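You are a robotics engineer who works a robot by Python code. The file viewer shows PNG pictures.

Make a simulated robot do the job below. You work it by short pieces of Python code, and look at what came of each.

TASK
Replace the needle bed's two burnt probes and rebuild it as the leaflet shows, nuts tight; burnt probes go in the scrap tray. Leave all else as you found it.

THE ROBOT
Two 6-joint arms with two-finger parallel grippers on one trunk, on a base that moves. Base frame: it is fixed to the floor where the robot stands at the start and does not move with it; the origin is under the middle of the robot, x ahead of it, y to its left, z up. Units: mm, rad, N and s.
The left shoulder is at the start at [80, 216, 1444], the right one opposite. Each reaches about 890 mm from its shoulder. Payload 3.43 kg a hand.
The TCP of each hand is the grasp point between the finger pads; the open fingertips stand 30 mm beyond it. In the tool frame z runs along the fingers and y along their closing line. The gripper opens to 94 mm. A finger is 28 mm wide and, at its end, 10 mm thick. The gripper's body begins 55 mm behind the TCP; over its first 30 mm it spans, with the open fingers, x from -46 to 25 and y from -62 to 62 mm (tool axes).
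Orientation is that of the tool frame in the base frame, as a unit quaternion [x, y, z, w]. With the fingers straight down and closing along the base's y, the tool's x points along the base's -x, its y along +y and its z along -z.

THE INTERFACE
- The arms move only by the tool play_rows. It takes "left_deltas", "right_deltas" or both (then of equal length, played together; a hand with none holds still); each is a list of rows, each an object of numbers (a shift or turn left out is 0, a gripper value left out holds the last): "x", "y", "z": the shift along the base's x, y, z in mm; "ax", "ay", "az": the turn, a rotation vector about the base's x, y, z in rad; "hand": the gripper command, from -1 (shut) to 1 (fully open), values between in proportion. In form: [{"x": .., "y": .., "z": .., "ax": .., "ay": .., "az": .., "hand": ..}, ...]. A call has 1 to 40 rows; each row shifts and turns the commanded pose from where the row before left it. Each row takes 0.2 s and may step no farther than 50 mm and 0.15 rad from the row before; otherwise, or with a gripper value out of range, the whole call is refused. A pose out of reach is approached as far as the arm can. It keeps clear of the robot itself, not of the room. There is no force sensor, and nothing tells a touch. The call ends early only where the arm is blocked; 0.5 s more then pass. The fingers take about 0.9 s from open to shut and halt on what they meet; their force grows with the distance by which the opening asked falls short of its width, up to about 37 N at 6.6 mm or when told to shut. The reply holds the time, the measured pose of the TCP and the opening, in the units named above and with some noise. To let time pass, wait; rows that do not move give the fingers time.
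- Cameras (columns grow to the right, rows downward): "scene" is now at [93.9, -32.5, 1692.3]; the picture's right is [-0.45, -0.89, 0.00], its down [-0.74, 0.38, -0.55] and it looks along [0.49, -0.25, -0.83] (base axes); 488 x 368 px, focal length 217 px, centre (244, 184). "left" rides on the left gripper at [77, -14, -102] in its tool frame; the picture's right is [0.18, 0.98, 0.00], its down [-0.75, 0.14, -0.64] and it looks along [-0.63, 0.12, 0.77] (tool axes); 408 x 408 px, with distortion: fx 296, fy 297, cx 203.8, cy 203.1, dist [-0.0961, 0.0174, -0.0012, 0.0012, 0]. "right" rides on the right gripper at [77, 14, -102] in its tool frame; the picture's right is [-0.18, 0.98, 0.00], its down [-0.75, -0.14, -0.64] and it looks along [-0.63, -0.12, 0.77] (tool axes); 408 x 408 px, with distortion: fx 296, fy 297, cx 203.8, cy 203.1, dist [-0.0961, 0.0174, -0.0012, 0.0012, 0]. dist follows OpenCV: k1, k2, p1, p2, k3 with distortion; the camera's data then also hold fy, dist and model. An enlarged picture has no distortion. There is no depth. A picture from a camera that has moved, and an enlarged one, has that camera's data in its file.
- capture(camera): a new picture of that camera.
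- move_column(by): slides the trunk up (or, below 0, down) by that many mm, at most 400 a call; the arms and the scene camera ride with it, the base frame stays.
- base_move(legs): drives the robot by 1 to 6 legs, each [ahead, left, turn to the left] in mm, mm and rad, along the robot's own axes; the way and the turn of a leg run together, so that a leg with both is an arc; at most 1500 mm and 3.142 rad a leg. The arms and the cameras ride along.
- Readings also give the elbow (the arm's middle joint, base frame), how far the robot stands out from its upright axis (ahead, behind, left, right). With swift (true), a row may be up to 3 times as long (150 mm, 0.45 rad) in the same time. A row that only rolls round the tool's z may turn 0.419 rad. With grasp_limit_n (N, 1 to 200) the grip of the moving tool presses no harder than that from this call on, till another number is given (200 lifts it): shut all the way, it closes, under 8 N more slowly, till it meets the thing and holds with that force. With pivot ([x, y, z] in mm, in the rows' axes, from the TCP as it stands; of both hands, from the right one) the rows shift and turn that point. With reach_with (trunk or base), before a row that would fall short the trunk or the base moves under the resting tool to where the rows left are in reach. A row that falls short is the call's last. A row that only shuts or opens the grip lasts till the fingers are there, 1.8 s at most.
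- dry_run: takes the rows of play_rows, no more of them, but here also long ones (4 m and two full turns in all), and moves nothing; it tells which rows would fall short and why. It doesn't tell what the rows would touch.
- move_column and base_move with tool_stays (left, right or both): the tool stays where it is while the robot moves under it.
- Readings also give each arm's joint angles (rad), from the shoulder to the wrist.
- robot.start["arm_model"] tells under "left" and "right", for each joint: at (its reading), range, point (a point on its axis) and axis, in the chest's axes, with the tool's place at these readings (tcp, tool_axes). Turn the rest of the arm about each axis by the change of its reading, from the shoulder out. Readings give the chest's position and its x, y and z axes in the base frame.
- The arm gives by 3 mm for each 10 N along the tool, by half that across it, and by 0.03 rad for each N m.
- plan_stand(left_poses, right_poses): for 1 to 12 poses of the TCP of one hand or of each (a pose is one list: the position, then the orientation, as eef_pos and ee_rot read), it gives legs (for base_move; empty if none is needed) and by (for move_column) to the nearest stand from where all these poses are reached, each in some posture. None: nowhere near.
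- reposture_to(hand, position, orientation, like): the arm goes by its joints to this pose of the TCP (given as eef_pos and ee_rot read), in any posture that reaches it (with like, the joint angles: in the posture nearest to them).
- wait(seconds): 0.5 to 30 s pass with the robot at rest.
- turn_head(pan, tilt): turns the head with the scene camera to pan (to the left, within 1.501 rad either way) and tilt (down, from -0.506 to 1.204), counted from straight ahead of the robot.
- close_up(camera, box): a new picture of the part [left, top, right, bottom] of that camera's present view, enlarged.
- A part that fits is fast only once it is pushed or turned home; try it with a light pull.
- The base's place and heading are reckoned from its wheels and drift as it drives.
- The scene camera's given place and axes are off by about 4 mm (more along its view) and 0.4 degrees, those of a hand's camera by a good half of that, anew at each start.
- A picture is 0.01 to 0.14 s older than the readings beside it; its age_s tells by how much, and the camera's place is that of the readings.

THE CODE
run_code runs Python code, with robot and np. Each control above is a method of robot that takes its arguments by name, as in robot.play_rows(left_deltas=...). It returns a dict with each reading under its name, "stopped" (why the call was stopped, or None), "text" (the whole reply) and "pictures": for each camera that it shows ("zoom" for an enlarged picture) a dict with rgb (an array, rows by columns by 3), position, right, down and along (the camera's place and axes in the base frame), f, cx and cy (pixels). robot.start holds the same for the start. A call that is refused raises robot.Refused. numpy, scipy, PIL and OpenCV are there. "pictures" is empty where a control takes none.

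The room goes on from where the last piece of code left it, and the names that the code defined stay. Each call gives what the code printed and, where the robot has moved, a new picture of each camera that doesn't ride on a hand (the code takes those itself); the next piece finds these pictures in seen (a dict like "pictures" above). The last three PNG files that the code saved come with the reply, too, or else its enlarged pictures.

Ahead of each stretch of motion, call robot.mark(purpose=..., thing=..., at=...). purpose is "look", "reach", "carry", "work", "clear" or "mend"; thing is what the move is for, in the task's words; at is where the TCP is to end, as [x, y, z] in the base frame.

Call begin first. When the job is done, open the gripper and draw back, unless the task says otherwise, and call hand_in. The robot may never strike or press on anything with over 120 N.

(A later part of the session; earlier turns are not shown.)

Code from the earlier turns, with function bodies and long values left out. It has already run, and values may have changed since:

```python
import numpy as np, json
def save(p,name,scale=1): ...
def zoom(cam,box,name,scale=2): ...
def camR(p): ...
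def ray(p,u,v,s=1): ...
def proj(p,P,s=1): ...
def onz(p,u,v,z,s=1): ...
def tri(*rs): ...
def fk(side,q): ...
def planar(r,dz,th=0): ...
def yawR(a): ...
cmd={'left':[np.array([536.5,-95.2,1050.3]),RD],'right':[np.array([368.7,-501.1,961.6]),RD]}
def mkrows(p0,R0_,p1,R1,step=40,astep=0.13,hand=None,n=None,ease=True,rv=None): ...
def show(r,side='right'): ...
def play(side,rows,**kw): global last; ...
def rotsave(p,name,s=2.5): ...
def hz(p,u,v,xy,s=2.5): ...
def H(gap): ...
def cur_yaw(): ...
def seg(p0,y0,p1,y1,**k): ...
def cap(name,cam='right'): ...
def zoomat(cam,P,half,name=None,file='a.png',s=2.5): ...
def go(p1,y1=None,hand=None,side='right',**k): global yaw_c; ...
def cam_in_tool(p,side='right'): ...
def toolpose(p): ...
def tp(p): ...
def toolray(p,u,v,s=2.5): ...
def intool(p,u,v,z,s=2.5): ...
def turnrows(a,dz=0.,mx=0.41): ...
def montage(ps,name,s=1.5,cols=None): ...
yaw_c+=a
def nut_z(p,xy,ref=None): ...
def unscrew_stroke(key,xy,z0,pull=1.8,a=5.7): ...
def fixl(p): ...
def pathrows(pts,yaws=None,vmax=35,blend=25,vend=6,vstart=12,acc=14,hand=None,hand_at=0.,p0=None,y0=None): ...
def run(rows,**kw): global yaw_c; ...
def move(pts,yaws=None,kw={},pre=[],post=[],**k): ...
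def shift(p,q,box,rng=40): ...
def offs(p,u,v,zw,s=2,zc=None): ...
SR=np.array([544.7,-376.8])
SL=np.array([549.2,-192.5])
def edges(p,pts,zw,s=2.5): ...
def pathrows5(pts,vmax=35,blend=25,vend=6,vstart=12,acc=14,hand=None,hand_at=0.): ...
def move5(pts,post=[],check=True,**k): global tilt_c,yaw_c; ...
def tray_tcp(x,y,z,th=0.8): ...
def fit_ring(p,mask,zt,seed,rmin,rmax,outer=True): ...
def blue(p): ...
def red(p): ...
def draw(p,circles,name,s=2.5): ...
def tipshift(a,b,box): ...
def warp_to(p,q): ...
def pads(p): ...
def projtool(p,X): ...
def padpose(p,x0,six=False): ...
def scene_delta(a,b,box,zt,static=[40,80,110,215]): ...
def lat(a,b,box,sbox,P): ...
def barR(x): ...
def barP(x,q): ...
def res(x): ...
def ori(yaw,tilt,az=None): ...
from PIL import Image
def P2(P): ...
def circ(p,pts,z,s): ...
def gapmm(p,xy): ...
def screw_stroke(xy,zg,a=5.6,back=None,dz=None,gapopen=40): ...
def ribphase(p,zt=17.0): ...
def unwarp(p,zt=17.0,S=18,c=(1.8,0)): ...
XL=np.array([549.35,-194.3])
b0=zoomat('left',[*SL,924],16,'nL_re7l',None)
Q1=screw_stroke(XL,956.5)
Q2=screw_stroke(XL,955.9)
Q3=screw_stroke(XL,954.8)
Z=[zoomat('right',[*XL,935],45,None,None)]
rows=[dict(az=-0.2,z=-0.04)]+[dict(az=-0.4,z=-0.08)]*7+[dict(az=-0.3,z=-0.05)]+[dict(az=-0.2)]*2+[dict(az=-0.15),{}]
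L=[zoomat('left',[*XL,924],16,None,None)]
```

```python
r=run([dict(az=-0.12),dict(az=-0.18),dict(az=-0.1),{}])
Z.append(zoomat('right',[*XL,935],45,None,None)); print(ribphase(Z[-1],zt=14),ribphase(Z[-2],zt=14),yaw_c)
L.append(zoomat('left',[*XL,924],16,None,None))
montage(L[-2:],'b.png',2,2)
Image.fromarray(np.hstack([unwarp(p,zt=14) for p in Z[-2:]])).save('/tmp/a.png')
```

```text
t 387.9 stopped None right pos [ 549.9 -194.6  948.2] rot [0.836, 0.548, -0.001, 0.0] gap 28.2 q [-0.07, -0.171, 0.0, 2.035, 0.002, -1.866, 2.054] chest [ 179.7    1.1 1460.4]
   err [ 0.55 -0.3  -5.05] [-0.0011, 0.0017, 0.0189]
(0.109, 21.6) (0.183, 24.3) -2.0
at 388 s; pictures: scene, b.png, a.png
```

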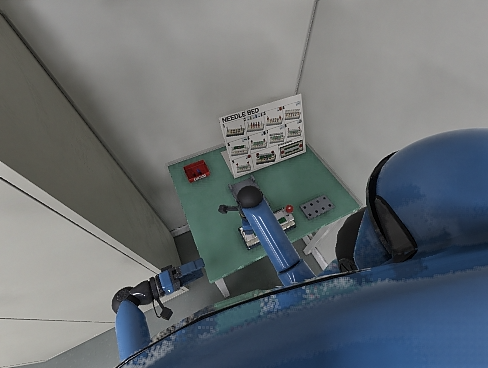

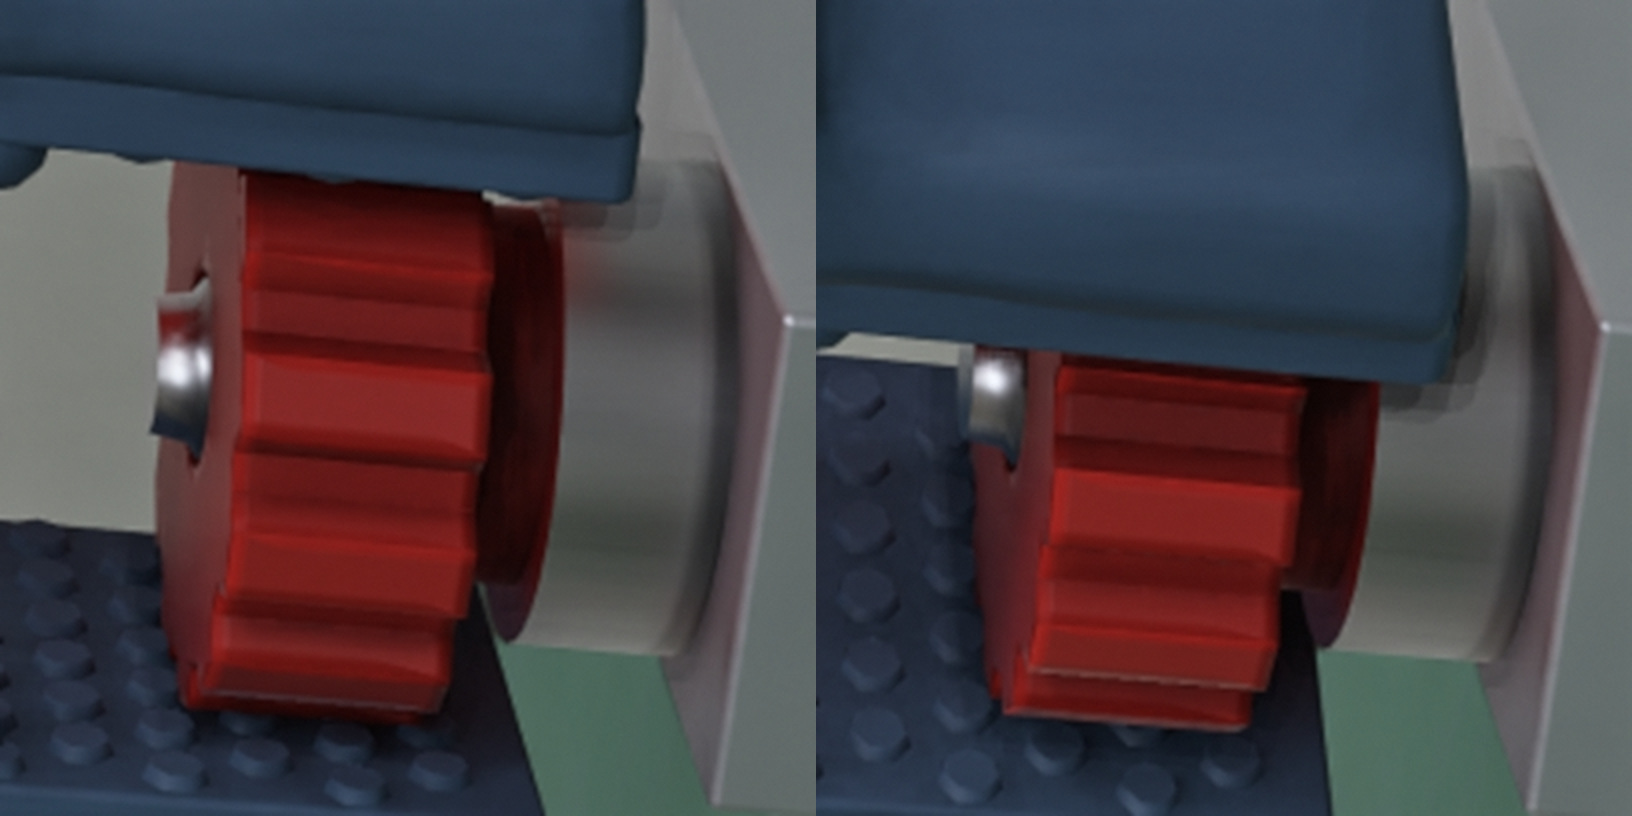

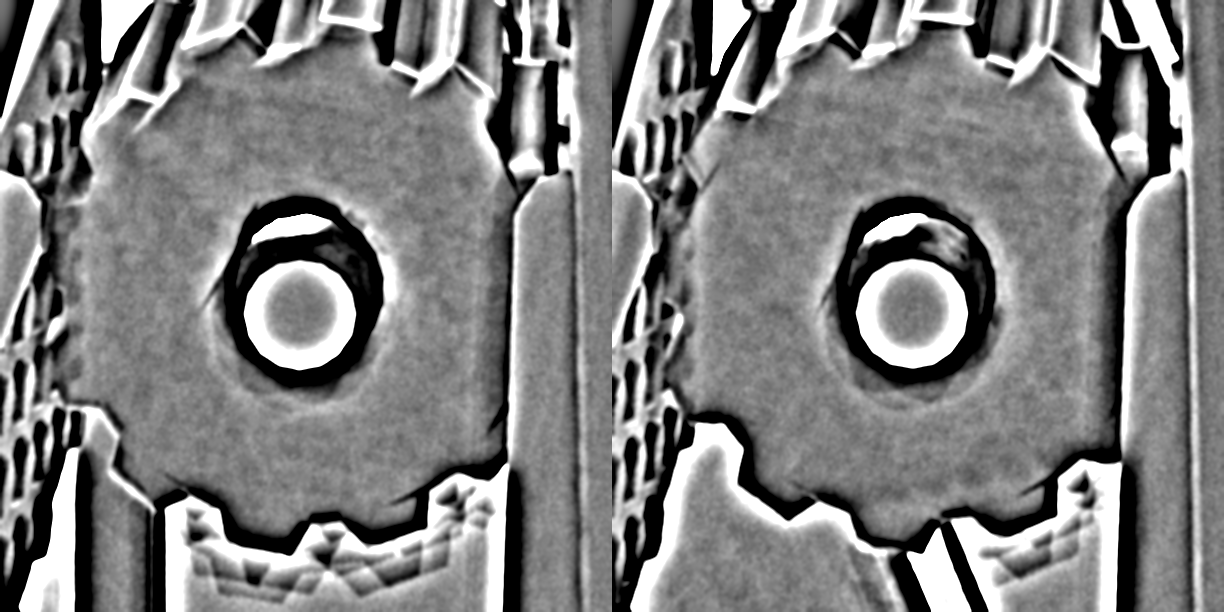

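```python
r=run([dict(az=-0.12),dict(az=-0.18),dict(az=-0.1),{}])
Z.append(zoomat('right',[*XL,935],45,None,None)); print(ribphase(Z[-1],zt=14),ribphase(Z[-2],zt=14),yaw_c)
L.append(zoomat('left',[*XL,924],16,None,None))
montage(L[-2:],'b.png',2,2)
Image.fromarray(np.hstack([unwarp(p,zt=14) for p in Z[-2:]])).save('/tmp/a.png')
```

```text
t 389.0 stopped None right pos [ 549.7 -194.4  948.6] rot [0.931, 0.366, -0.001, -0.002] gap 28.8 q [-0.07, -0.171, 0.0, 2.037, 0.002, -1.868, 2.466] chest [ 179.8    1.2 1460.4]
   err [ 0.35 -0.1  -4.65] [0.003, 0.0033, 0.0075]
(-0.234, 17.2) (0.109, 21.6) -2.4
at 389 s; pictures: scene, b.png, a.png
```

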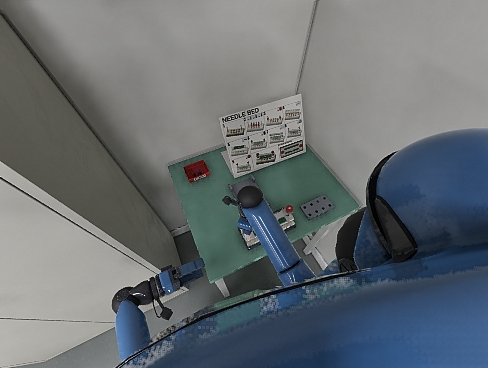

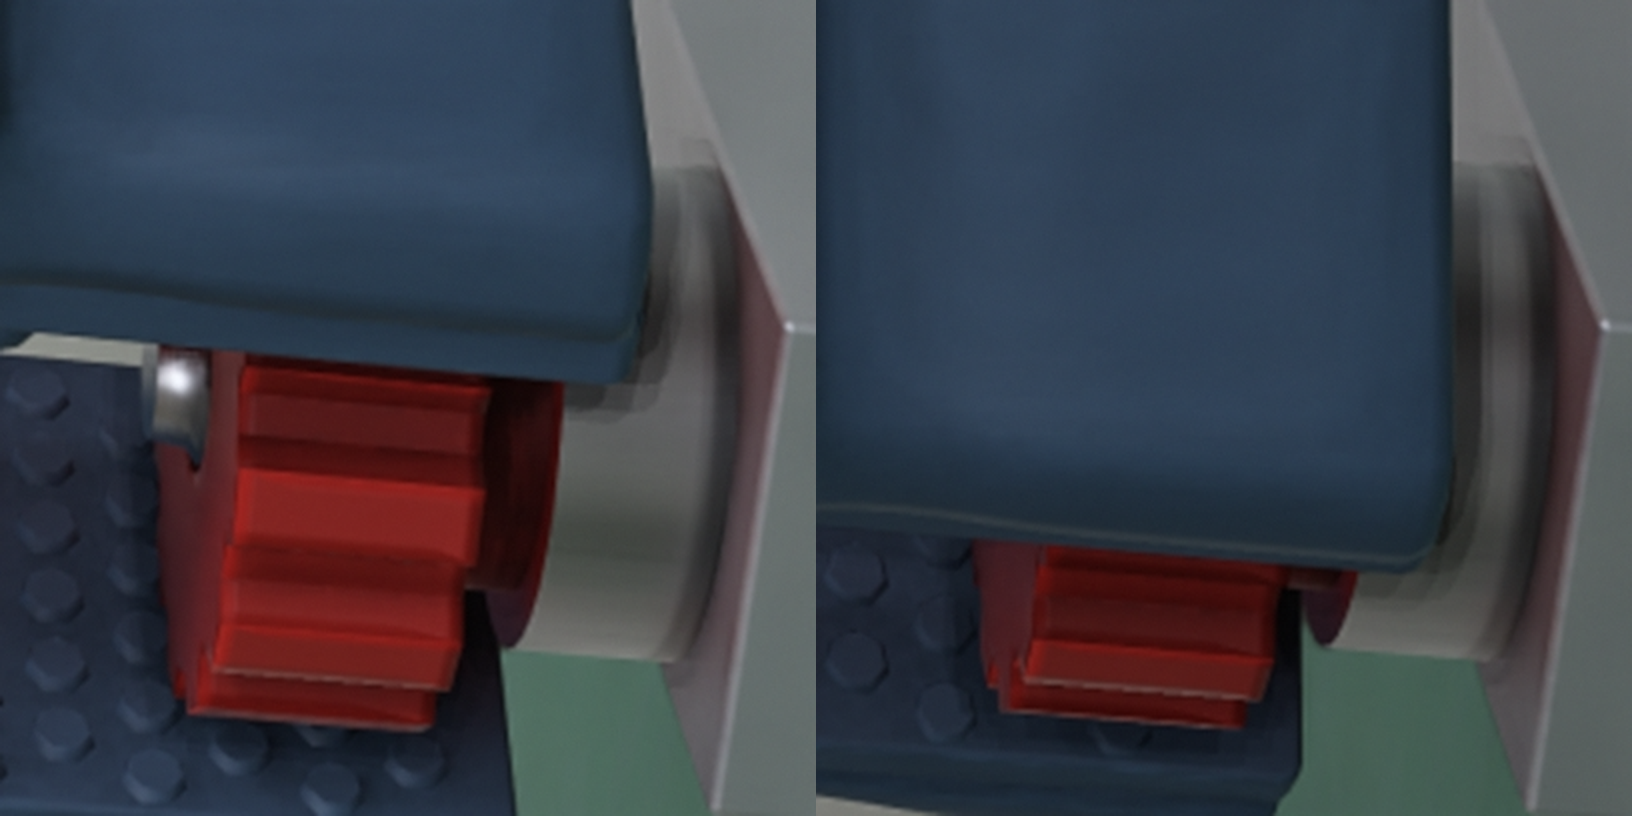

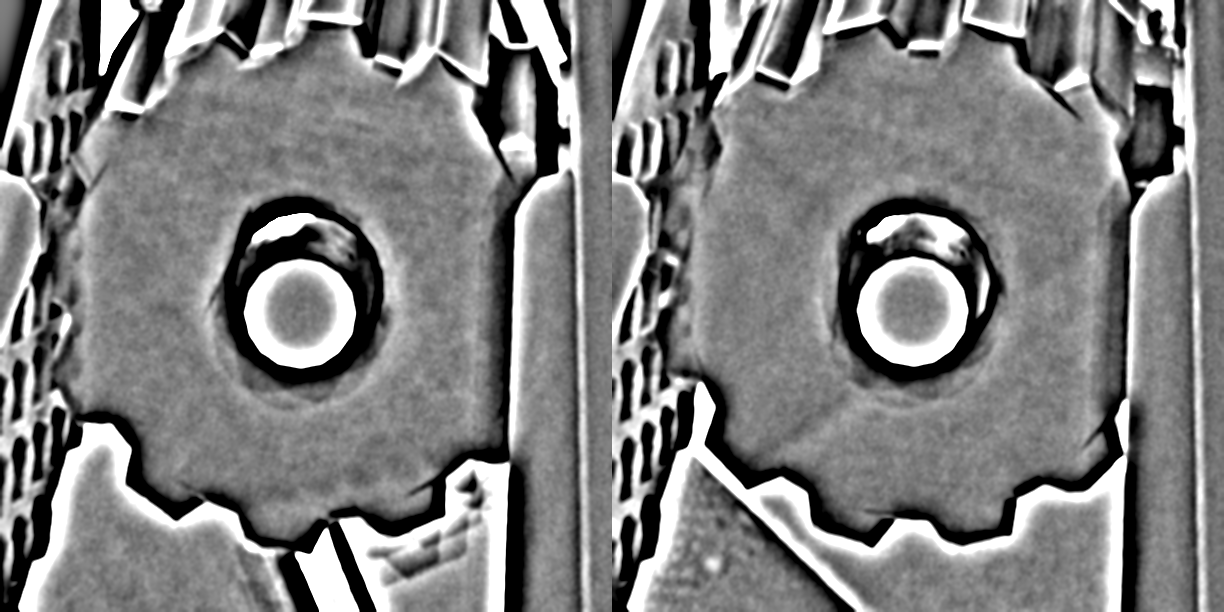

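```python
END=[545,-530,985]
robot.mark(purpose='clear',thing='left nut',at=END)
r=run([{'hand':H(50)}])
rows=pathrows([[*XL,988],[590,-340,990],END],[yaw_c,yaw_c+0.5,yaw_c+1.0],vstart=8,vend=8,vmax=40,blend=[12,60],hand=1,hand_at=0.45)
t=robot.dry_run(right_deltas=rows)['text']; print(t,len(rows))
if 'every row' in t:
    r=run(rows+[{}])
    s=zoomat('scene',[547,-285,880],45,'final_s',None)
    l=zoomat('left',[547,-260,880],75,'final_l',None)
    s2=zoomat('scene',[680,-280,830],105,'final_s2',None)
    montage([s],'a.png',3,1); montage([l],'b.png',3,1); montage([s2],'c.png',3,1)
```

```text
t 389.8 stopped None right pos [ 549.1 -194.9  949.8] rot [0.932, 0.362, 0.0, -0.001] gap 49.6 q [-0.07, -0.169, 0.0, 2.039, 0.002, -1.869, 2.477] chest [ 179.7    1.2 1460.4]
   err [-0.25 -0.6  -3.45] [0.0019, 0.0007, -0.0006]
every row is in reach 13
t 392.8 stopped None right pos [ 544.5 -530.5  981.2] rot [0.644, 0.765, 0.001, 0.002] gap 93.6 q [0.843, 0.209, 0.0, 1.707, 0.003, -1.913, 0.562] chest [ 179.7    0.8 1460.4]
   err [-0.5 -0.5 -3.8] [-0.001, -0.0043, 0.0005]
at 393 s; pictures: scene, a.png, b.png, c.png
```

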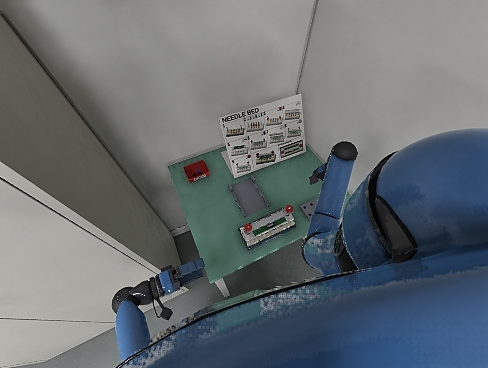

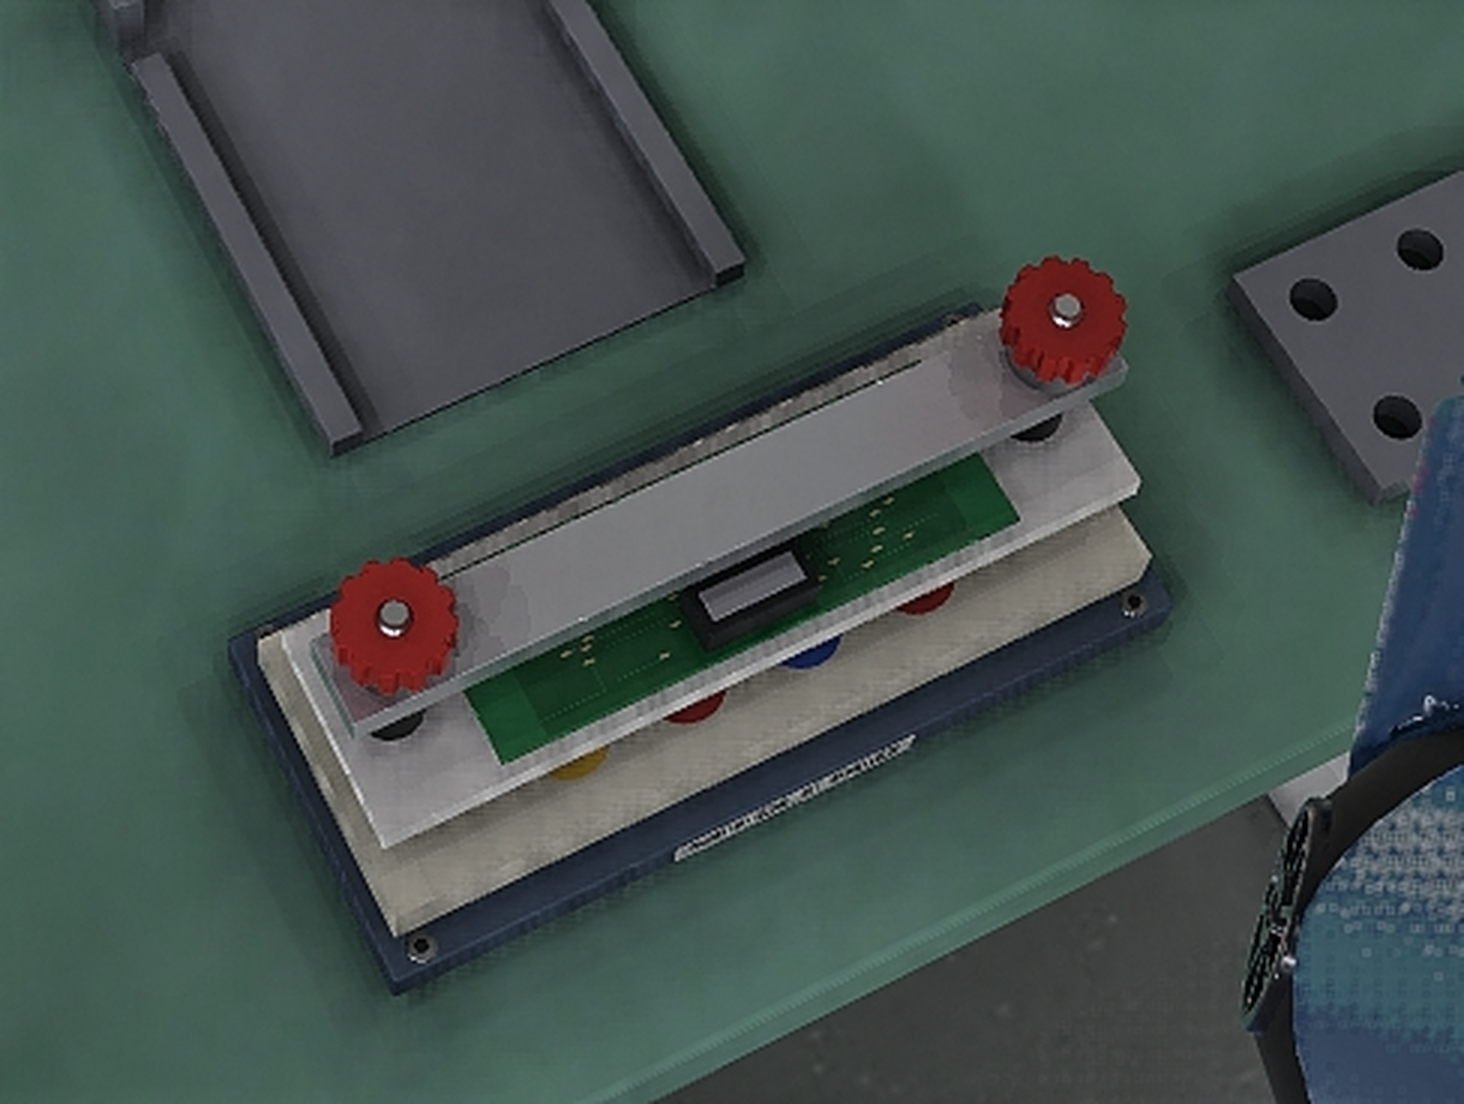

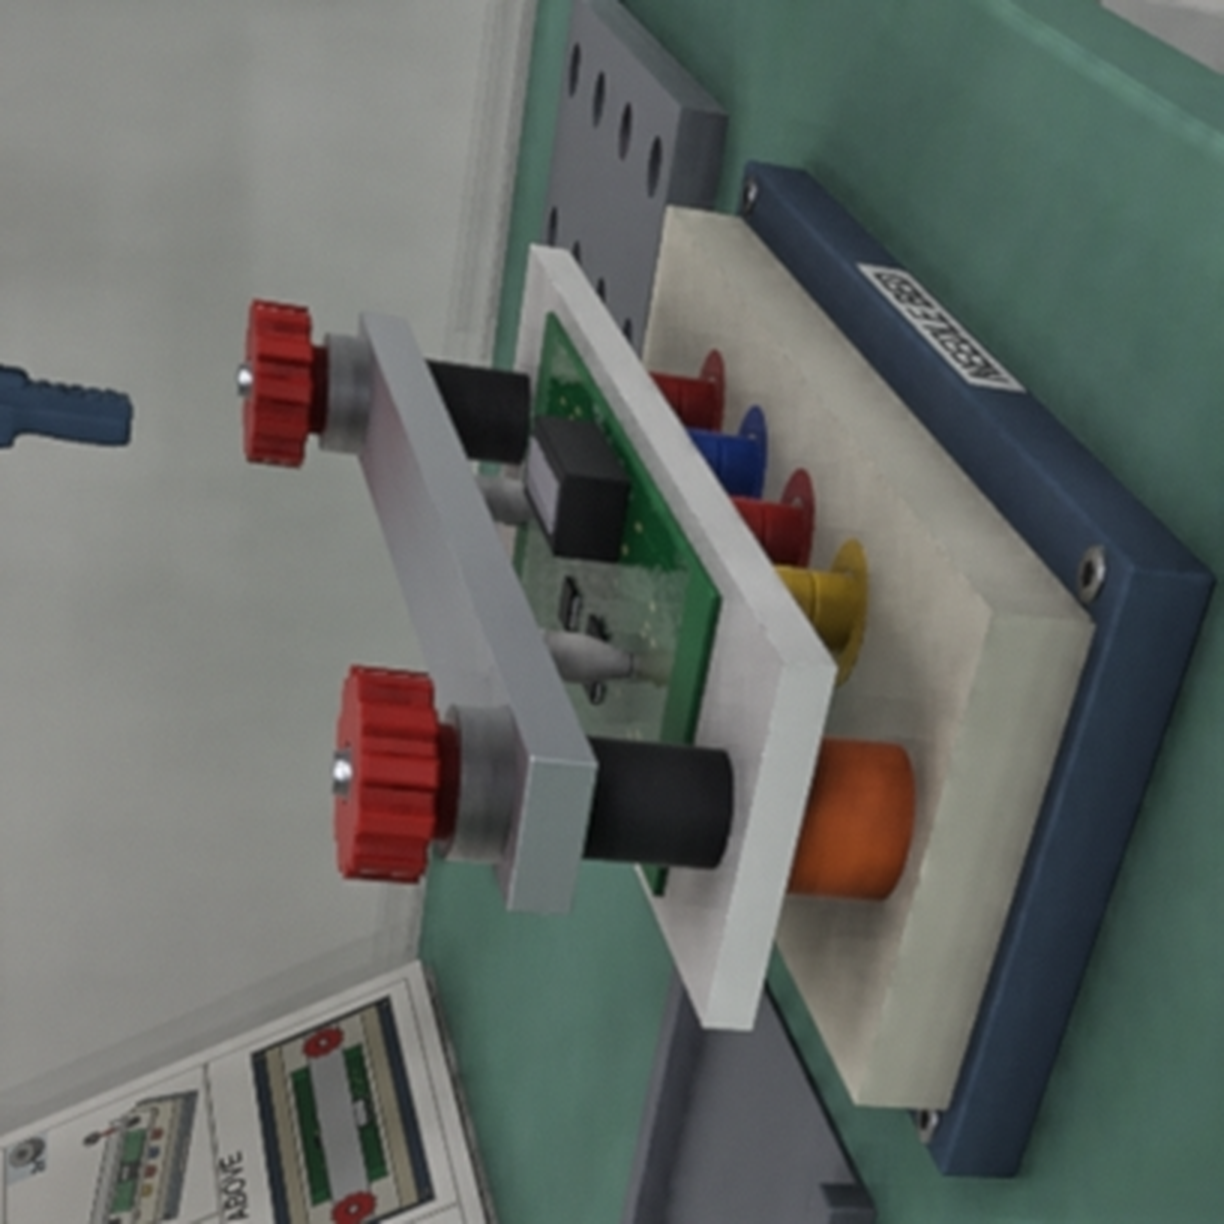

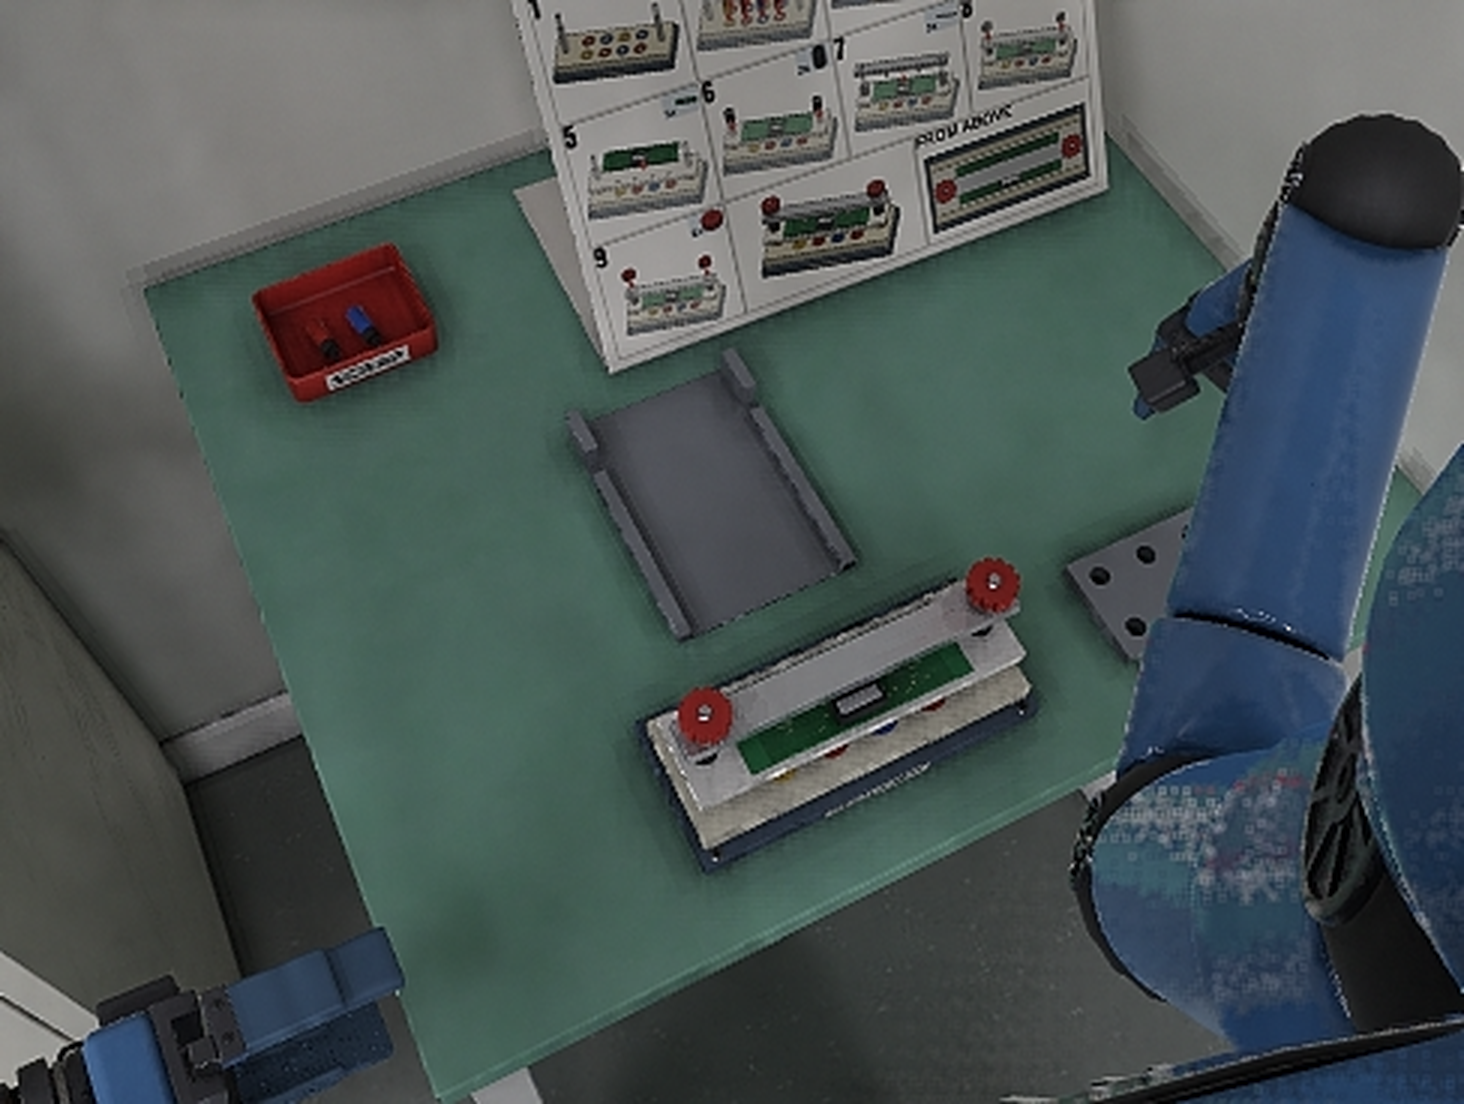

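```python
z1=robot.close_up(camera='scene',box=[250,134,310,179])['pictures']['zoom']
z2=robot.close_up(camera='scene',box=[174,153,220,188])['pictures']['zoom']
montage([z1],'a.png',3,1); montage([z2],'b.png',2,1)
l1=zoomat('left',[*SL,915],30,None,None); l2=zoomat('left',[*SR,915],22,None,None)
montage([l1,l2],'c.png',2,2)
```

```text
at 393 s; pictures: a.png, b.png, c.png
```

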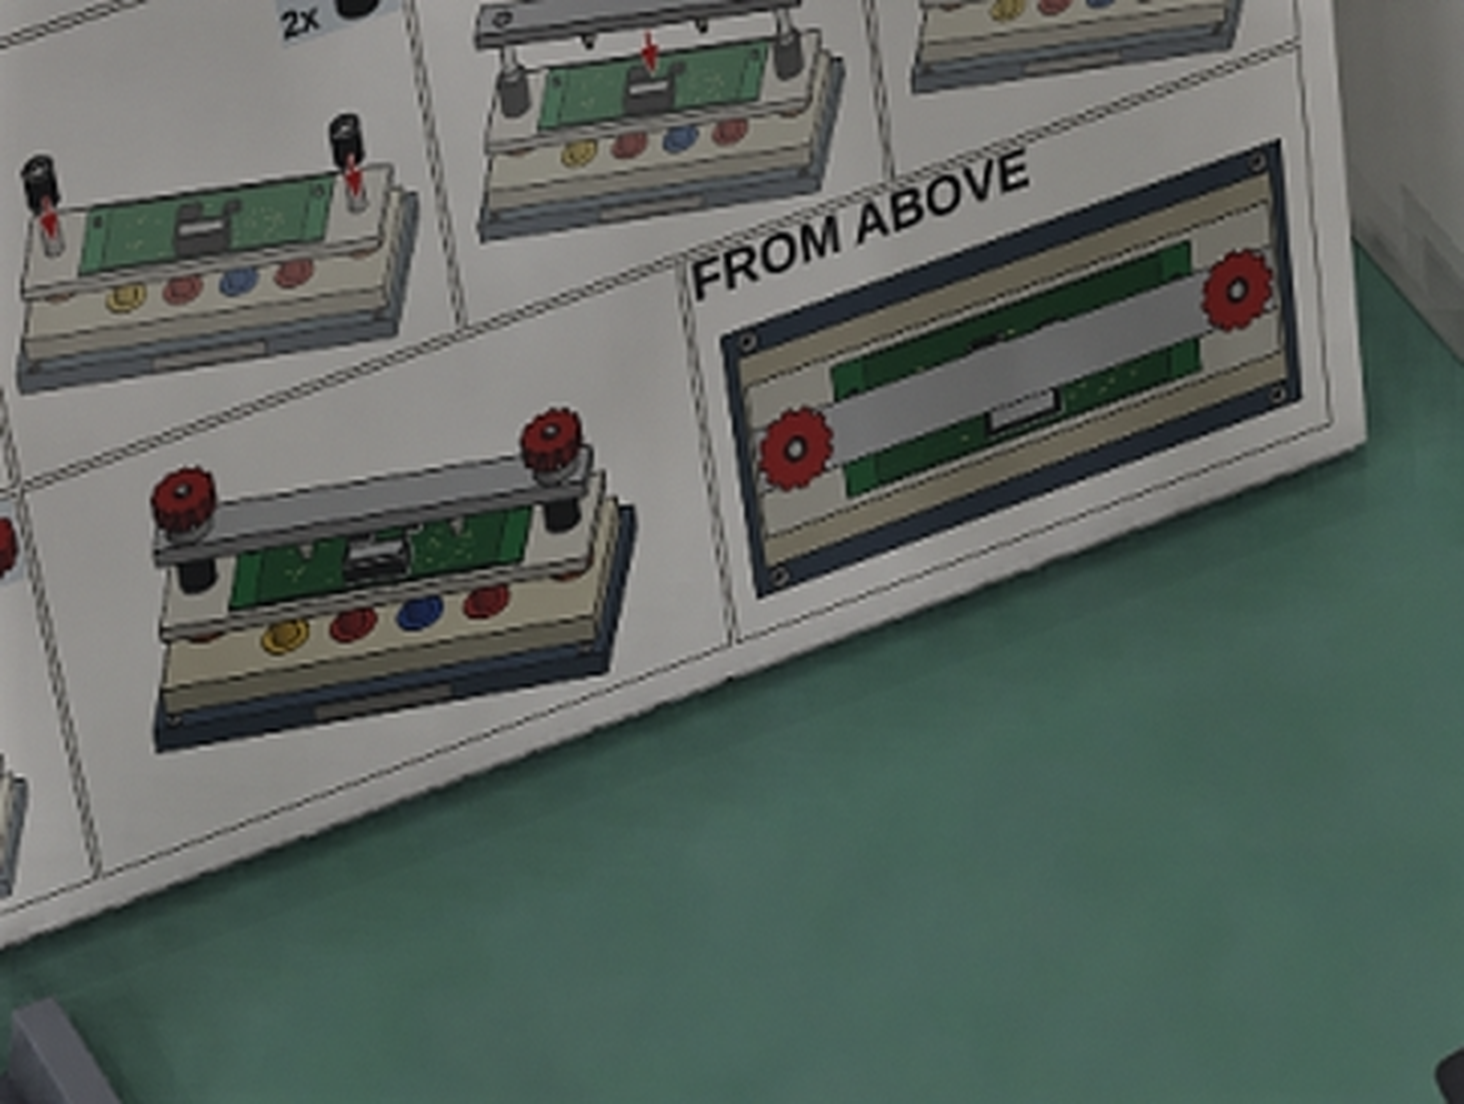

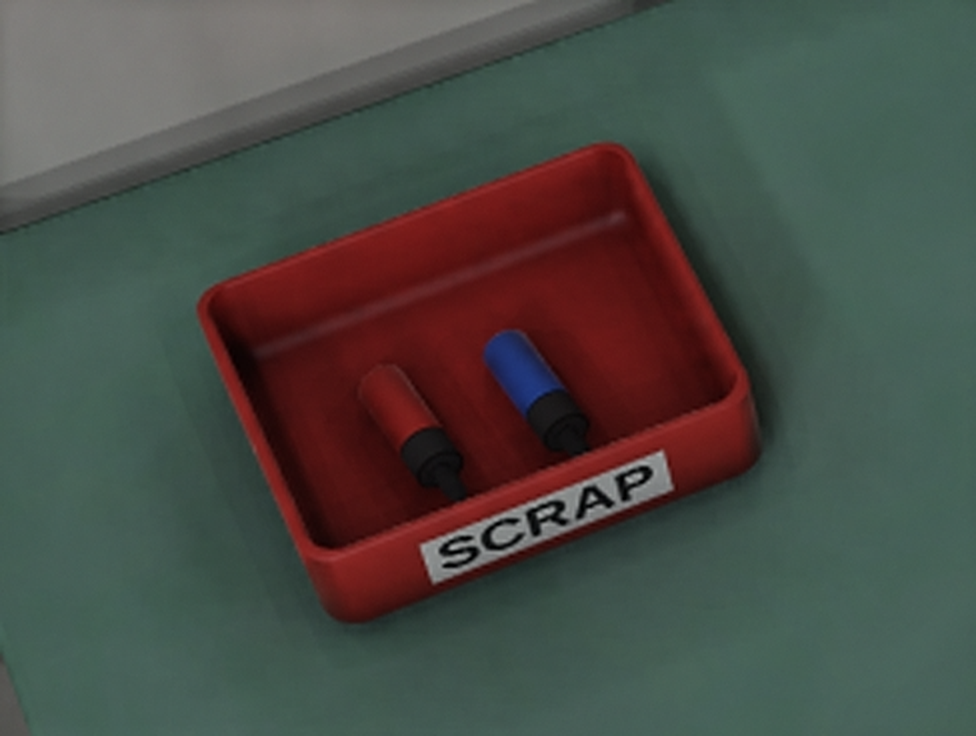

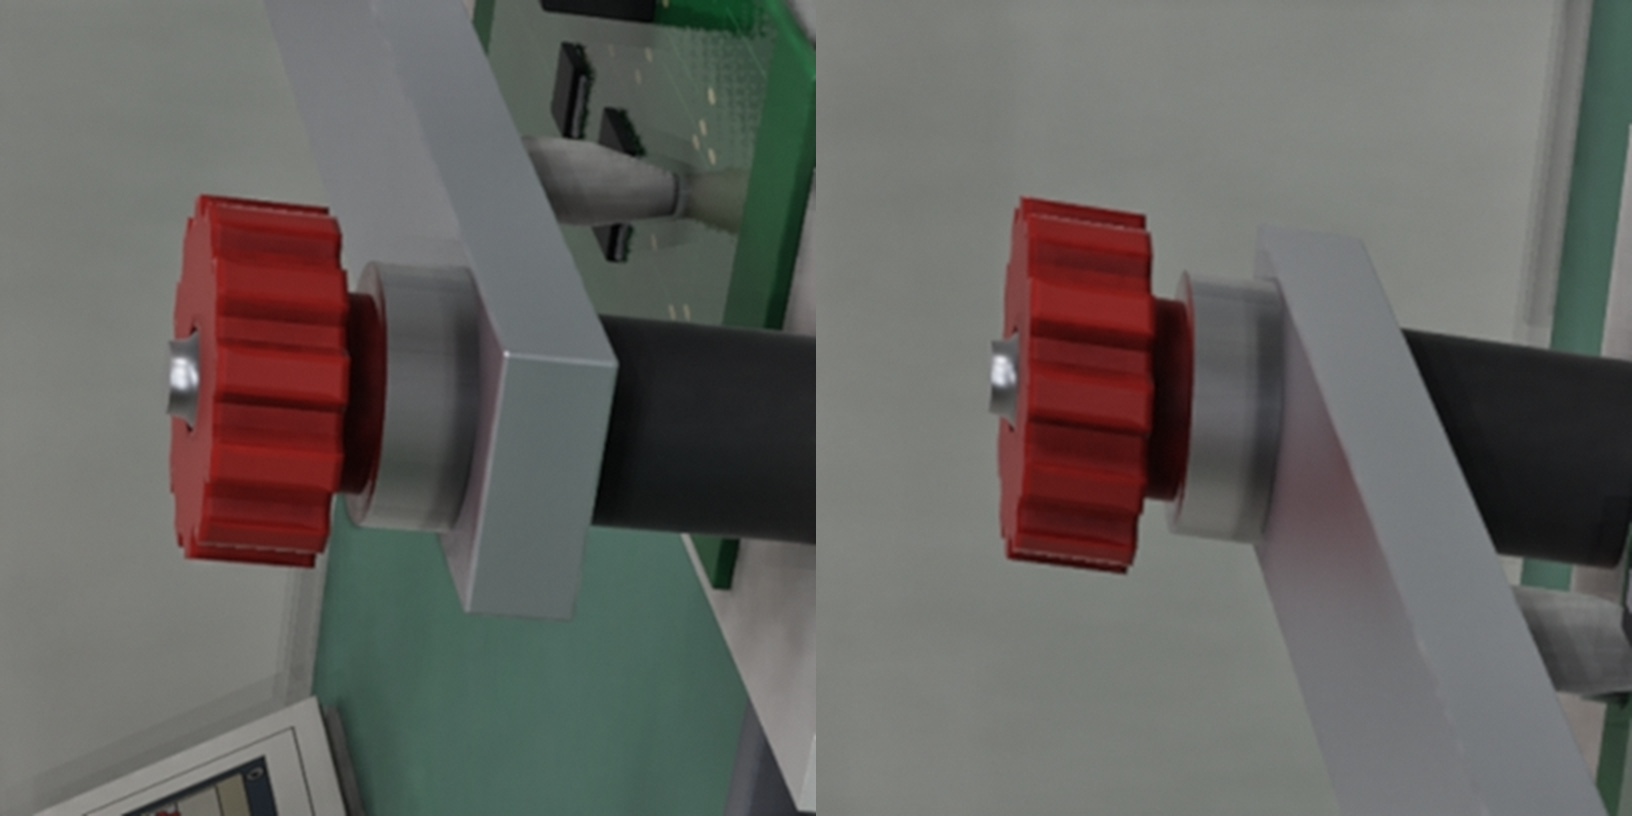

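Request:
hand_in()

```text
Handed in.
```

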